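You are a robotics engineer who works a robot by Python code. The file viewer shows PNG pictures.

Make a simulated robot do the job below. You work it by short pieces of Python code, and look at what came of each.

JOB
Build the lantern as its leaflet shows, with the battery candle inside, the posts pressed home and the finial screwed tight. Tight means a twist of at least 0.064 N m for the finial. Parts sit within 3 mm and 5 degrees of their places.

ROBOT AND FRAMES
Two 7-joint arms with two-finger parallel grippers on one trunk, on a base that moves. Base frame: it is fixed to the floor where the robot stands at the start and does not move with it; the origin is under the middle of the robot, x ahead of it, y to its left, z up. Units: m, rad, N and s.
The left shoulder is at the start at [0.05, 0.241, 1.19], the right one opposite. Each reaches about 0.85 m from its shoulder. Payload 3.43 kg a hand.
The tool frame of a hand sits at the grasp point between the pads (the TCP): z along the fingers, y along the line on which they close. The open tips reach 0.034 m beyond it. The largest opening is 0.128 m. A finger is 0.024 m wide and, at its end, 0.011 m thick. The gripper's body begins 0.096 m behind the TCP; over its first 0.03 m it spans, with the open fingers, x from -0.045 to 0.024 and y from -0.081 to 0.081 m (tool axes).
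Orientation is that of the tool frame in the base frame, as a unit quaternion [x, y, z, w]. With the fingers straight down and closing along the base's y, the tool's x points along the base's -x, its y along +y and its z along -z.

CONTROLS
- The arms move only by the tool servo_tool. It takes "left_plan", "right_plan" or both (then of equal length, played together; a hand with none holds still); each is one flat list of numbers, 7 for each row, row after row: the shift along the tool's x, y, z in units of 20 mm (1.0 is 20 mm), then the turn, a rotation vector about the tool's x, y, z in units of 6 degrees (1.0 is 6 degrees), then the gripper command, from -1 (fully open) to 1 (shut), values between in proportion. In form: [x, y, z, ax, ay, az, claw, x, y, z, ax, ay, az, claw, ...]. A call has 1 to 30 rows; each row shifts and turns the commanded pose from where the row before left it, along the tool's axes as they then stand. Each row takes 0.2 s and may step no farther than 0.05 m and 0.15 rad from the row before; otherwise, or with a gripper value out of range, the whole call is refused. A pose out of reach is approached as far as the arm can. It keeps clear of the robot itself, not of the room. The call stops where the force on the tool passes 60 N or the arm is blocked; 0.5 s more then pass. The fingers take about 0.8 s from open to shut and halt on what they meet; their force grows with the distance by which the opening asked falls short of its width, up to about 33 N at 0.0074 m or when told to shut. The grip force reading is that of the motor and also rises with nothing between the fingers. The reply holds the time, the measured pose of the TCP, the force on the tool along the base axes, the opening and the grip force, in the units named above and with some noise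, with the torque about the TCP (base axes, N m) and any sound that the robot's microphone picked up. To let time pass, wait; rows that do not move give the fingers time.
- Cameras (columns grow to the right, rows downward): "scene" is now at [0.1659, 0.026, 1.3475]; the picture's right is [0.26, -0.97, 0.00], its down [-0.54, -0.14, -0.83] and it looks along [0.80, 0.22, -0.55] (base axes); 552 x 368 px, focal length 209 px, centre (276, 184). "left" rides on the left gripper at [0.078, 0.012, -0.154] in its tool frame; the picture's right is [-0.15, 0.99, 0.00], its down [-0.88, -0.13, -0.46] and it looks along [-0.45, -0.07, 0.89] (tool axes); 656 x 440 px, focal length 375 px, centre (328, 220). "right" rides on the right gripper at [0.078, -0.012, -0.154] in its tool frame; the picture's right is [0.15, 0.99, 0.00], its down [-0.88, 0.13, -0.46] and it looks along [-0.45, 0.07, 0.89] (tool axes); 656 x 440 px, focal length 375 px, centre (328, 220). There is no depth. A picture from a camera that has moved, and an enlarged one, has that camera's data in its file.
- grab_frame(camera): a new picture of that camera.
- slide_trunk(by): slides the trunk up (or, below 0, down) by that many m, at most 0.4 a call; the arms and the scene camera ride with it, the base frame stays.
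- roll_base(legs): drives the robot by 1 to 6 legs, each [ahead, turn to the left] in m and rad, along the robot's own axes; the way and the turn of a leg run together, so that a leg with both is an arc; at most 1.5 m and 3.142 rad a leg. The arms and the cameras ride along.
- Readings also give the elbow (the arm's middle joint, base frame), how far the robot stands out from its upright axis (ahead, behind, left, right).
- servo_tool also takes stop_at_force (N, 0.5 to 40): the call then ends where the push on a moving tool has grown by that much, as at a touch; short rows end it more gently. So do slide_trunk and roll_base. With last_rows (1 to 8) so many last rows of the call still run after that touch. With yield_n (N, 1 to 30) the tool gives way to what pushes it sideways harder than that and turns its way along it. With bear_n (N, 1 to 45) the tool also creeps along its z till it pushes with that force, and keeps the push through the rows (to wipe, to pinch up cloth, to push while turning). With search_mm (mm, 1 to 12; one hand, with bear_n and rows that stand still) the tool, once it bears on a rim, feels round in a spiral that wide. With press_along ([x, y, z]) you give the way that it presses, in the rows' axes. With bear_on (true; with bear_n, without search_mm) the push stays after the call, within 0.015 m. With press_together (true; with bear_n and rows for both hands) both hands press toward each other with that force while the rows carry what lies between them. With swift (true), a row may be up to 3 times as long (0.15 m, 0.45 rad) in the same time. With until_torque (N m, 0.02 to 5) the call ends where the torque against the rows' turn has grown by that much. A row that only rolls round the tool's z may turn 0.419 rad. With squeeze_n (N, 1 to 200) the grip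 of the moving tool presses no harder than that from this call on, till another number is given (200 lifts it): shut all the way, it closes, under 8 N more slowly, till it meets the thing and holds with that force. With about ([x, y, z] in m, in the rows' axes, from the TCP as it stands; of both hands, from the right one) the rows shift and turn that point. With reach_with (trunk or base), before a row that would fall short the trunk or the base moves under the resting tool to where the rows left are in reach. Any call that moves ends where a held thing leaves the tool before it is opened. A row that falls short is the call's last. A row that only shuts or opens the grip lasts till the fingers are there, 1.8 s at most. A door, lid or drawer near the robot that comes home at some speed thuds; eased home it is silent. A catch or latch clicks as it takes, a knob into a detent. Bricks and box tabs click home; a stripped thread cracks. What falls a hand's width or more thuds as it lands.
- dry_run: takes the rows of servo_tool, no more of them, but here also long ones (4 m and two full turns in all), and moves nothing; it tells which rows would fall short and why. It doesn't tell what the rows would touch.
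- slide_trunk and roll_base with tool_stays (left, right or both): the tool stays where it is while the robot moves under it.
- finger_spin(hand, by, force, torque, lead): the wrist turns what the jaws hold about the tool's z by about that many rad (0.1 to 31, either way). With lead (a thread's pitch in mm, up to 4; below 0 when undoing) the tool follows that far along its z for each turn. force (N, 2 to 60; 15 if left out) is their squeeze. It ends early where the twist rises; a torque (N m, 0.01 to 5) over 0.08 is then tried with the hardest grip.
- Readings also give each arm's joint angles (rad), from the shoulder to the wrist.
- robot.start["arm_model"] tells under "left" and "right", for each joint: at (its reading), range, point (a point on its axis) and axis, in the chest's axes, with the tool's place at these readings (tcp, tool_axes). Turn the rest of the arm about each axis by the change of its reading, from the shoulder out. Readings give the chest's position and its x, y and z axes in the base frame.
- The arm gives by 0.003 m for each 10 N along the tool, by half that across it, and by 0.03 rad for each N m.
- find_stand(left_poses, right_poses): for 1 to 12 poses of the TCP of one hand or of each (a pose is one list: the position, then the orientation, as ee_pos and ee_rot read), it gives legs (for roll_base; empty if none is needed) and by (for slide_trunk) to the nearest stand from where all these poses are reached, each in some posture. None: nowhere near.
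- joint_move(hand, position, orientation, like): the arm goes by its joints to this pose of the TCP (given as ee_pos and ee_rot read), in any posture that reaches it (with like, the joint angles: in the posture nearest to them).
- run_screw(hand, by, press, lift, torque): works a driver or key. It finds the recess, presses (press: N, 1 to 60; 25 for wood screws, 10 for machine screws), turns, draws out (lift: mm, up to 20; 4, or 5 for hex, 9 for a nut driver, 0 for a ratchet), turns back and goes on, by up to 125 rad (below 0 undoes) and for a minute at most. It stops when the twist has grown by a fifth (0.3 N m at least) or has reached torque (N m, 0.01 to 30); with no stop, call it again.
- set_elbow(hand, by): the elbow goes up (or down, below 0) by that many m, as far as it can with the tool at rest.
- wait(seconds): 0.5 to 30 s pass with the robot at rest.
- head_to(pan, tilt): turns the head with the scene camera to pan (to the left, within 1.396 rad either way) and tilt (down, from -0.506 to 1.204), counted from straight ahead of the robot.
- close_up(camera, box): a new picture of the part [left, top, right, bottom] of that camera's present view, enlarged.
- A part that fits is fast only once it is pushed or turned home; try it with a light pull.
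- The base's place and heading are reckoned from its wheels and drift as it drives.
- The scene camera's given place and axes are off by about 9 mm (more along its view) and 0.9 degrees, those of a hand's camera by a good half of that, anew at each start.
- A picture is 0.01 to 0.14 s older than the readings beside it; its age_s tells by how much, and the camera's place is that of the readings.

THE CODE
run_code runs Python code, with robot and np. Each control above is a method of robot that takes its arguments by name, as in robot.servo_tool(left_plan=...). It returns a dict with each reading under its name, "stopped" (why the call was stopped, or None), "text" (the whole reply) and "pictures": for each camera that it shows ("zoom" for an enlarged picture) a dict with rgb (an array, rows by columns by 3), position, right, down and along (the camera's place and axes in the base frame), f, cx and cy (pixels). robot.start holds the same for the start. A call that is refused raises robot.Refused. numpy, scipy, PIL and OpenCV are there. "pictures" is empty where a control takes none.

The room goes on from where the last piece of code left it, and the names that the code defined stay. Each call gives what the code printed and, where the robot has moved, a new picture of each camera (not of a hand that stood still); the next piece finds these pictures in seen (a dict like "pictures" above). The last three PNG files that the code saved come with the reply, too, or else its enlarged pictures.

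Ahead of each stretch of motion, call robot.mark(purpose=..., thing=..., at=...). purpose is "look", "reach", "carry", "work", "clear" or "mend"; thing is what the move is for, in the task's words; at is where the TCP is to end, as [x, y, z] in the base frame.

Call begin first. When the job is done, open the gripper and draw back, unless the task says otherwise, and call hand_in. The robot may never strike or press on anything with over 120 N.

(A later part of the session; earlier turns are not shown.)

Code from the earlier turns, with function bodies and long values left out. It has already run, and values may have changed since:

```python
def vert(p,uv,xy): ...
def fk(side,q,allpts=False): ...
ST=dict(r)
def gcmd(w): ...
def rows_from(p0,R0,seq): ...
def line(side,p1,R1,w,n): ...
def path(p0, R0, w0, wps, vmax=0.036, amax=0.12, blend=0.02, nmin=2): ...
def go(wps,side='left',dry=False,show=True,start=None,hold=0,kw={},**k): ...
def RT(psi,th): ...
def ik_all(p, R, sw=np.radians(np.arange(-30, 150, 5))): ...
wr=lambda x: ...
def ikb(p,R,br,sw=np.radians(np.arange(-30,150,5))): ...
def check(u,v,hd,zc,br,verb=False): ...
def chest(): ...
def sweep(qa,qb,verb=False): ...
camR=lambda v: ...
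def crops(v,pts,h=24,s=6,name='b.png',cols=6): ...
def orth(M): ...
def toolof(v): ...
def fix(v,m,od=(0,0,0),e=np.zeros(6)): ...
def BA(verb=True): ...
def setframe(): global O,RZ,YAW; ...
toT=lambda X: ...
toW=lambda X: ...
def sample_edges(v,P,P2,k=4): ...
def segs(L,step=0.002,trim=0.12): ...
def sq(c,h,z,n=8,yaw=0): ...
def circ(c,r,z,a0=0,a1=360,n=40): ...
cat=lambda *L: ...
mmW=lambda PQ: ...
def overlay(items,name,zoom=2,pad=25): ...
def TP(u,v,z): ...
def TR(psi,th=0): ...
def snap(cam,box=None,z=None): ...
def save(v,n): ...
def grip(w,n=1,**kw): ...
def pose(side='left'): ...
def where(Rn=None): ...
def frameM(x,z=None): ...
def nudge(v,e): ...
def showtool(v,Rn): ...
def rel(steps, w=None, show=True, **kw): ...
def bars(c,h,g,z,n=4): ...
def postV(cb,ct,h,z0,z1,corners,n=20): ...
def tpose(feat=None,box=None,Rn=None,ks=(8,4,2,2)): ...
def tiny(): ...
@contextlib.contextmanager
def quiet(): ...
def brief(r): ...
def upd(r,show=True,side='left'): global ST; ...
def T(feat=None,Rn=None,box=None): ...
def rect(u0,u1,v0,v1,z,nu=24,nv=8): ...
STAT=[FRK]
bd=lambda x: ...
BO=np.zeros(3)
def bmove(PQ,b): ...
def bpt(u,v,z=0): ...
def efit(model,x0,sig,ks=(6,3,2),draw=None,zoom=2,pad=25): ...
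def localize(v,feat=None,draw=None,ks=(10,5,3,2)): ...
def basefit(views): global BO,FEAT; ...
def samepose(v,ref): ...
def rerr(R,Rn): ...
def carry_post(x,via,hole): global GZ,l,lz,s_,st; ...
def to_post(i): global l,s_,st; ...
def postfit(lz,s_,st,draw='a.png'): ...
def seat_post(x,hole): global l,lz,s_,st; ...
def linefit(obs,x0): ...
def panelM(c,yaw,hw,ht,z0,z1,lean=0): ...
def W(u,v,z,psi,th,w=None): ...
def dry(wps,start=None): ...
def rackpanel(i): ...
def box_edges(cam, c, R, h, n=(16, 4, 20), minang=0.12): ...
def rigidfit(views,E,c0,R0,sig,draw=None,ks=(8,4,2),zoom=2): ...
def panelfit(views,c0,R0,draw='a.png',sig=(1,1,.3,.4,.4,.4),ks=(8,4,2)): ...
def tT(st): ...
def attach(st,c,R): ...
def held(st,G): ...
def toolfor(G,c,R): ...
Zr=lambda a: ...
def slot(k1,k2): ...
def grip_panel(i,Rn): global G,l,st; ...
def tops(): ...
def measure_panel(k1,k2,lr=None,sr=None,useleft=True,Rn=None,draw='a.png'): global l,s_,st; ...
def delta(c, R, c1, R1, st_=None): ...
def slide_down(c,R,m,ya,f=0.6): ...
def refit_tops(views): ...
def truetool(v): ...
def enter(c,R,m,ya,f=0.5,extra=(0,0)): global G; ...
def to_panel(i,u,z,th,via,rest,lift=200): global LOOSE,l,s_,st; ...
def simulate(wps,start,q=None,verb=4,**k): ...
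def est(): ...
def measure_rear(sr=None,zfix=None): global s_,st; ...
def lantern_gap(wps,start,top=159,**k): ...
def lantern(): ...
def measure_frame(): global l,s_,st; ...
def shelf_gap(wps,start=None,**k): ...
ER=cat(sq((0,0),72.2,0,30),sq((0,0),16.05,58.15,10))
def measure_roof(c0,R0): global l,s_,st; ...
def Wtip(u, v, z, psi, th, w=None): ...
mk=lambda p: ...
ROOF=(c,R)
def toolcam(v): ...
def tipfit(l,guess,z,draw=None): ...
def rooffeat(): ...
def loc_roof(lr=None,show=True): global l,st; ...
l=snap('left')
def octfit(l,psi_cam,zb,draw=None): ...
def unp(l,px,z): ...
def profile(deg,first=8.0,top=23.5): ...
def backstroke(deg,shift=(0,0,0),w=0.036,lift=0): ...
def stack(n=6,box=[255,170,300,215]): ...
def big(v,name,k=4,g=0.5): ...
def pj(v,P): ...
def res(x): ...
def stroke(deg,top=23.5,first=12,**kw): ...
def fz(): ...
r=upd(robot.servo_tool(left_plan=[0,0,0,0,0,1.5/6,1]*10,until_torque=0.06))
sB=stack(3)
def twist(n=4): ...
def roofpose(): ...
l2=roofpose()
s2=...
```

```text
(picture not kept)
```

```python
r=upd(robot.servo_tool(left_plan=[0,0,0,0,0,0.5/6,1]*5,until_torque=0.22))
twist(3)
print(r['text'].split('\n')[-2:])
with quiet():
    s2=localize(snap('scene',[160,130,410,365]),STAT,ks=(14,8,4,2,2));l2=localize(nudge(snap('left'),[-1,-2,0,0,0,0]),STAT,ks=(14,8,4,2,2))
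c,R=rigidfit([s2,l2],[ER]*2,*ROOF,[2,2,1,1,1,2],ks=(12,8,4,2,2));print('roof',np.round(c,2),np.round(np.degrees(R.as_rotvec()),2))
st=truetool(l2);p,Rt=tT(st);xx=-Rt.apply([1,0,0]);print('tool',np.round(p,2),round(np.degrees(np.arctan2(xx[1],xx[0])),2))
o=octfit(l2,-92,221.9)
tiny()
```

```text
t 272.0 stop stopped in row 4 (left hand): the torque grew by the amount asked; the commanded pose is now the measured one T [  1.3   1.1 260.4] F [-0.4, 0.2, 0.7] M [0.01, -0.01, 0.02] w 0.0249 gf 12.9 []
Mz [0.02, 0.03, 0.01, 0.03] mean 0.022
['head pan, tilt: [0.52, 0.501]', 'stopped in row 4 (left hand): the torque grew by the amount asked; the commanded pose is now the measured one']
fit [-0.75  0.69 -0.16  0.04 -0.11 -1.18] med 0.28 in 0.9 261
roof [  0.11  -0.25 162.61] [ 0.04 -0.18 -1.82]
tool [  0.41  -0.47 260.64] -91.63
fit [0.23 0.14 0.25] med 0.27 in 1.0 36
fit [0.35 0.07 0.25] med 0.05 in 1.0 24
fit [ 0.11  0.07 45.03] med 0.07 in 1.0 24
at 273 s; pictures: scene, z.png
```

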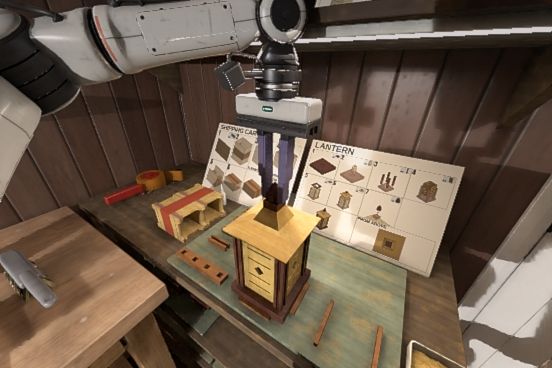

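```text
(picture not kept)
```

```python
wps=[W(0.5,22,272,-91.6,0,0.05),W(45,125,320,-91.6,0,0.05)]
print(shelf_gap(wps,st))
p,R=pose();d=R.inv().apply(RZ.apply([45,125,60]))/20
print(robot.dry_run(left_plan=[*map(float,d/6),0,0,0,gcmd(.05)]*6)['text'])
tiny()
```

```text
10
every row is in reach
at 273 s; pictures: scene, z.png
```

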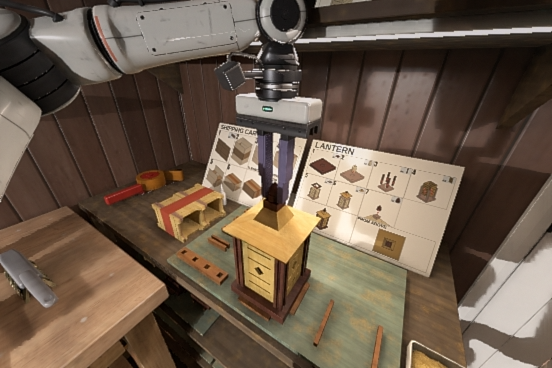

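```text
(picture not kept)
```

```python
robot.mark(purpose='clear',thing='finial',at=[float(x) for x in TP(45,125,320)])
r=grip(0.05)
if r['left_gripper_width']>0.045 and not r['stopped']:
    r=go(wps,start=st)
with quiet(): s2=localize(snap('scene',[160,130,410,365]),STAT,ks=(14,8,4,2,2))
c,R=rigidfit([s2],[ER],*ROOF,[2,2,1,1,1,2],ks=(12,8,4,2,2));print('roof',np.round(c,2),np.round(np.degrees(R.as_rotvec()),2))
print('base was',BO); basefit([snap('scene',[160,130,410,365])])
save(s2,'a.png')
sD=stack(4);big(sD,'b.png',k=3)
tiny()
```

```text
t 274.2 stop None T [  1.3   1.1 260.4] F [-0.1, 0.0, 0.5] M [-0.01, 0.02, -0.01] w 0.0495 gf 0.0 ['left_mean force: [0.02, -0.17, -0.41]']
t 276.0 stop None T [ 46.5 127.8 319.4] F [0.7, -0.2, 0.5] M [0.01, -0.01, 0.0] w 0.0495 gf 0.1 []
fit [-0.9   0.49 -0.3   0.04 -0.03 -1.27] med 0.09 in 0.97 147
roof [ -0.04  -0.44 162.47] [ 0.04 -0.1  -1.91]
base was [ 0.0631 -0.2942 -0.68  ]
fit [ 0.38 -0.59 -0.45] med 0.09 in 0.78 64
at 276 s; pictures: scene, left, a.png, b.png, z.png
```

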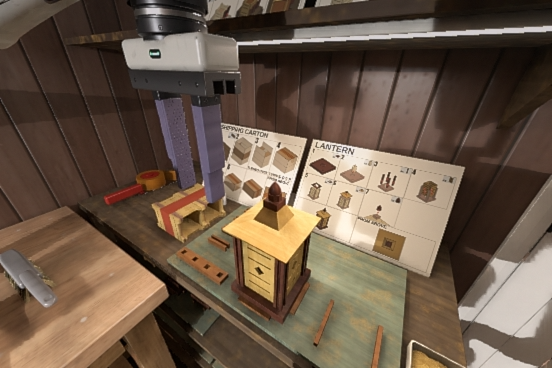

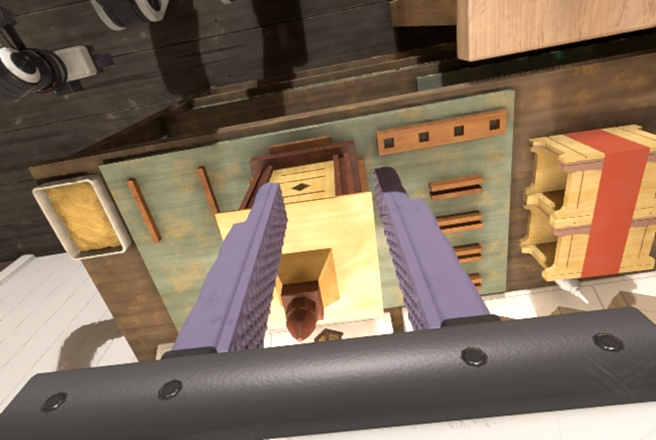

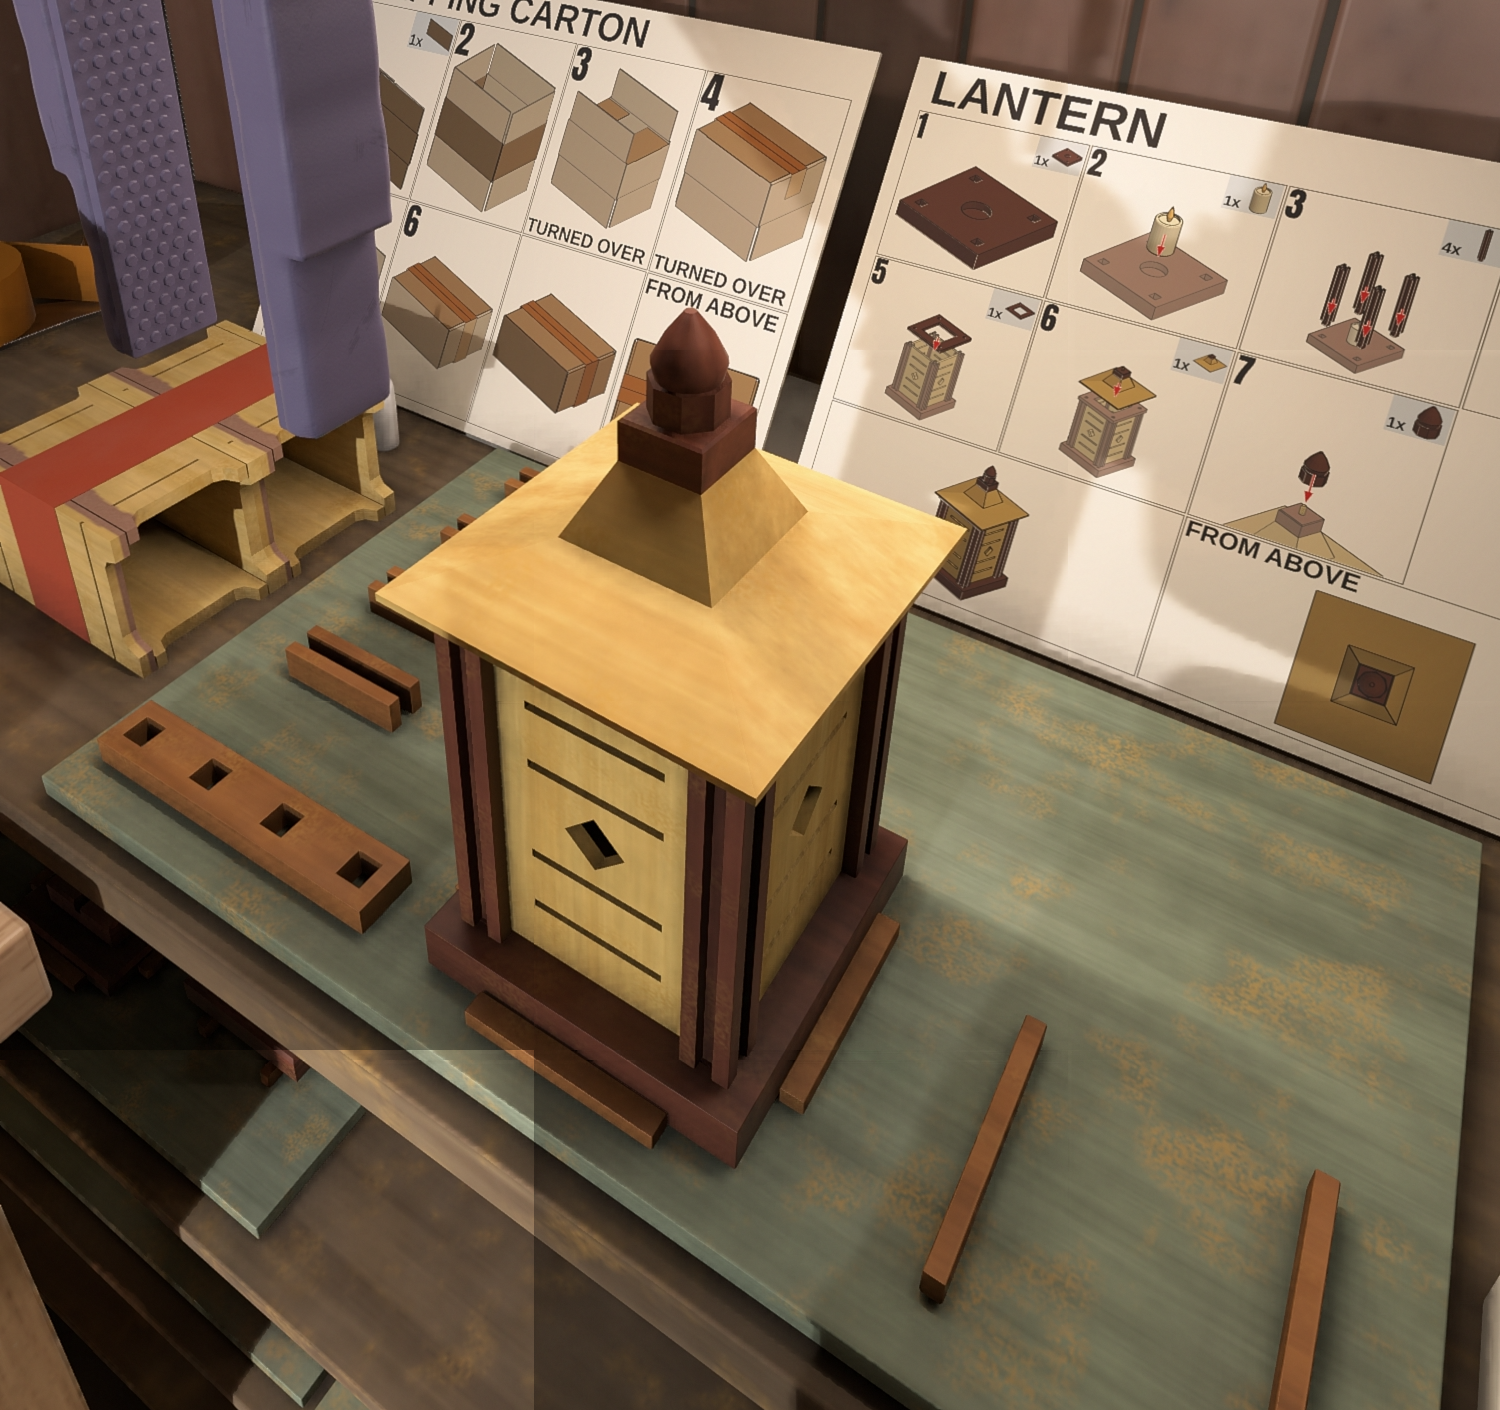

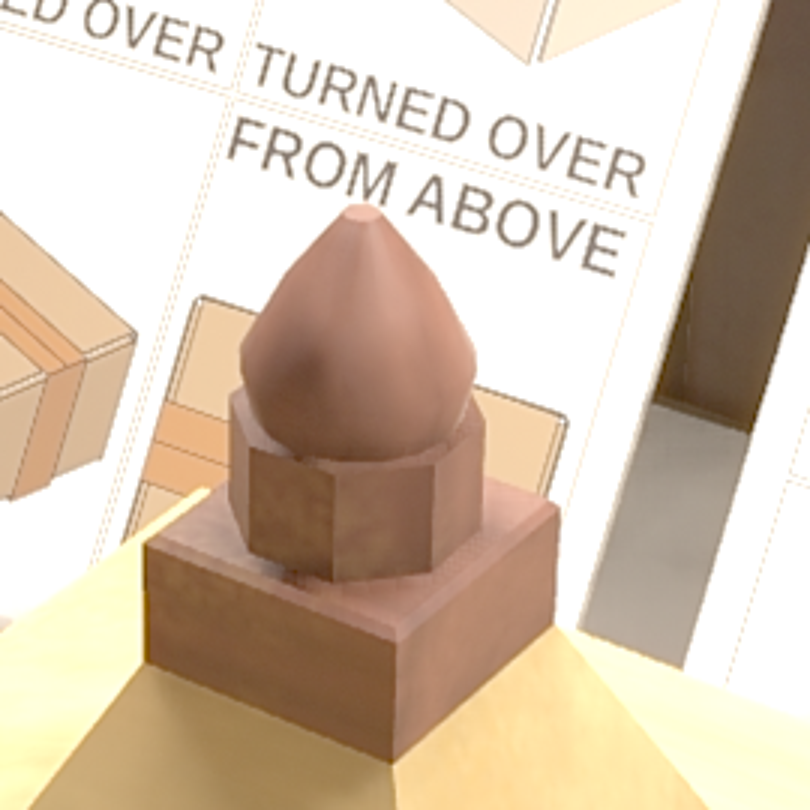

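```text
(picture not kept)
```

Request:
hand_in()

```text
Handed in.
```

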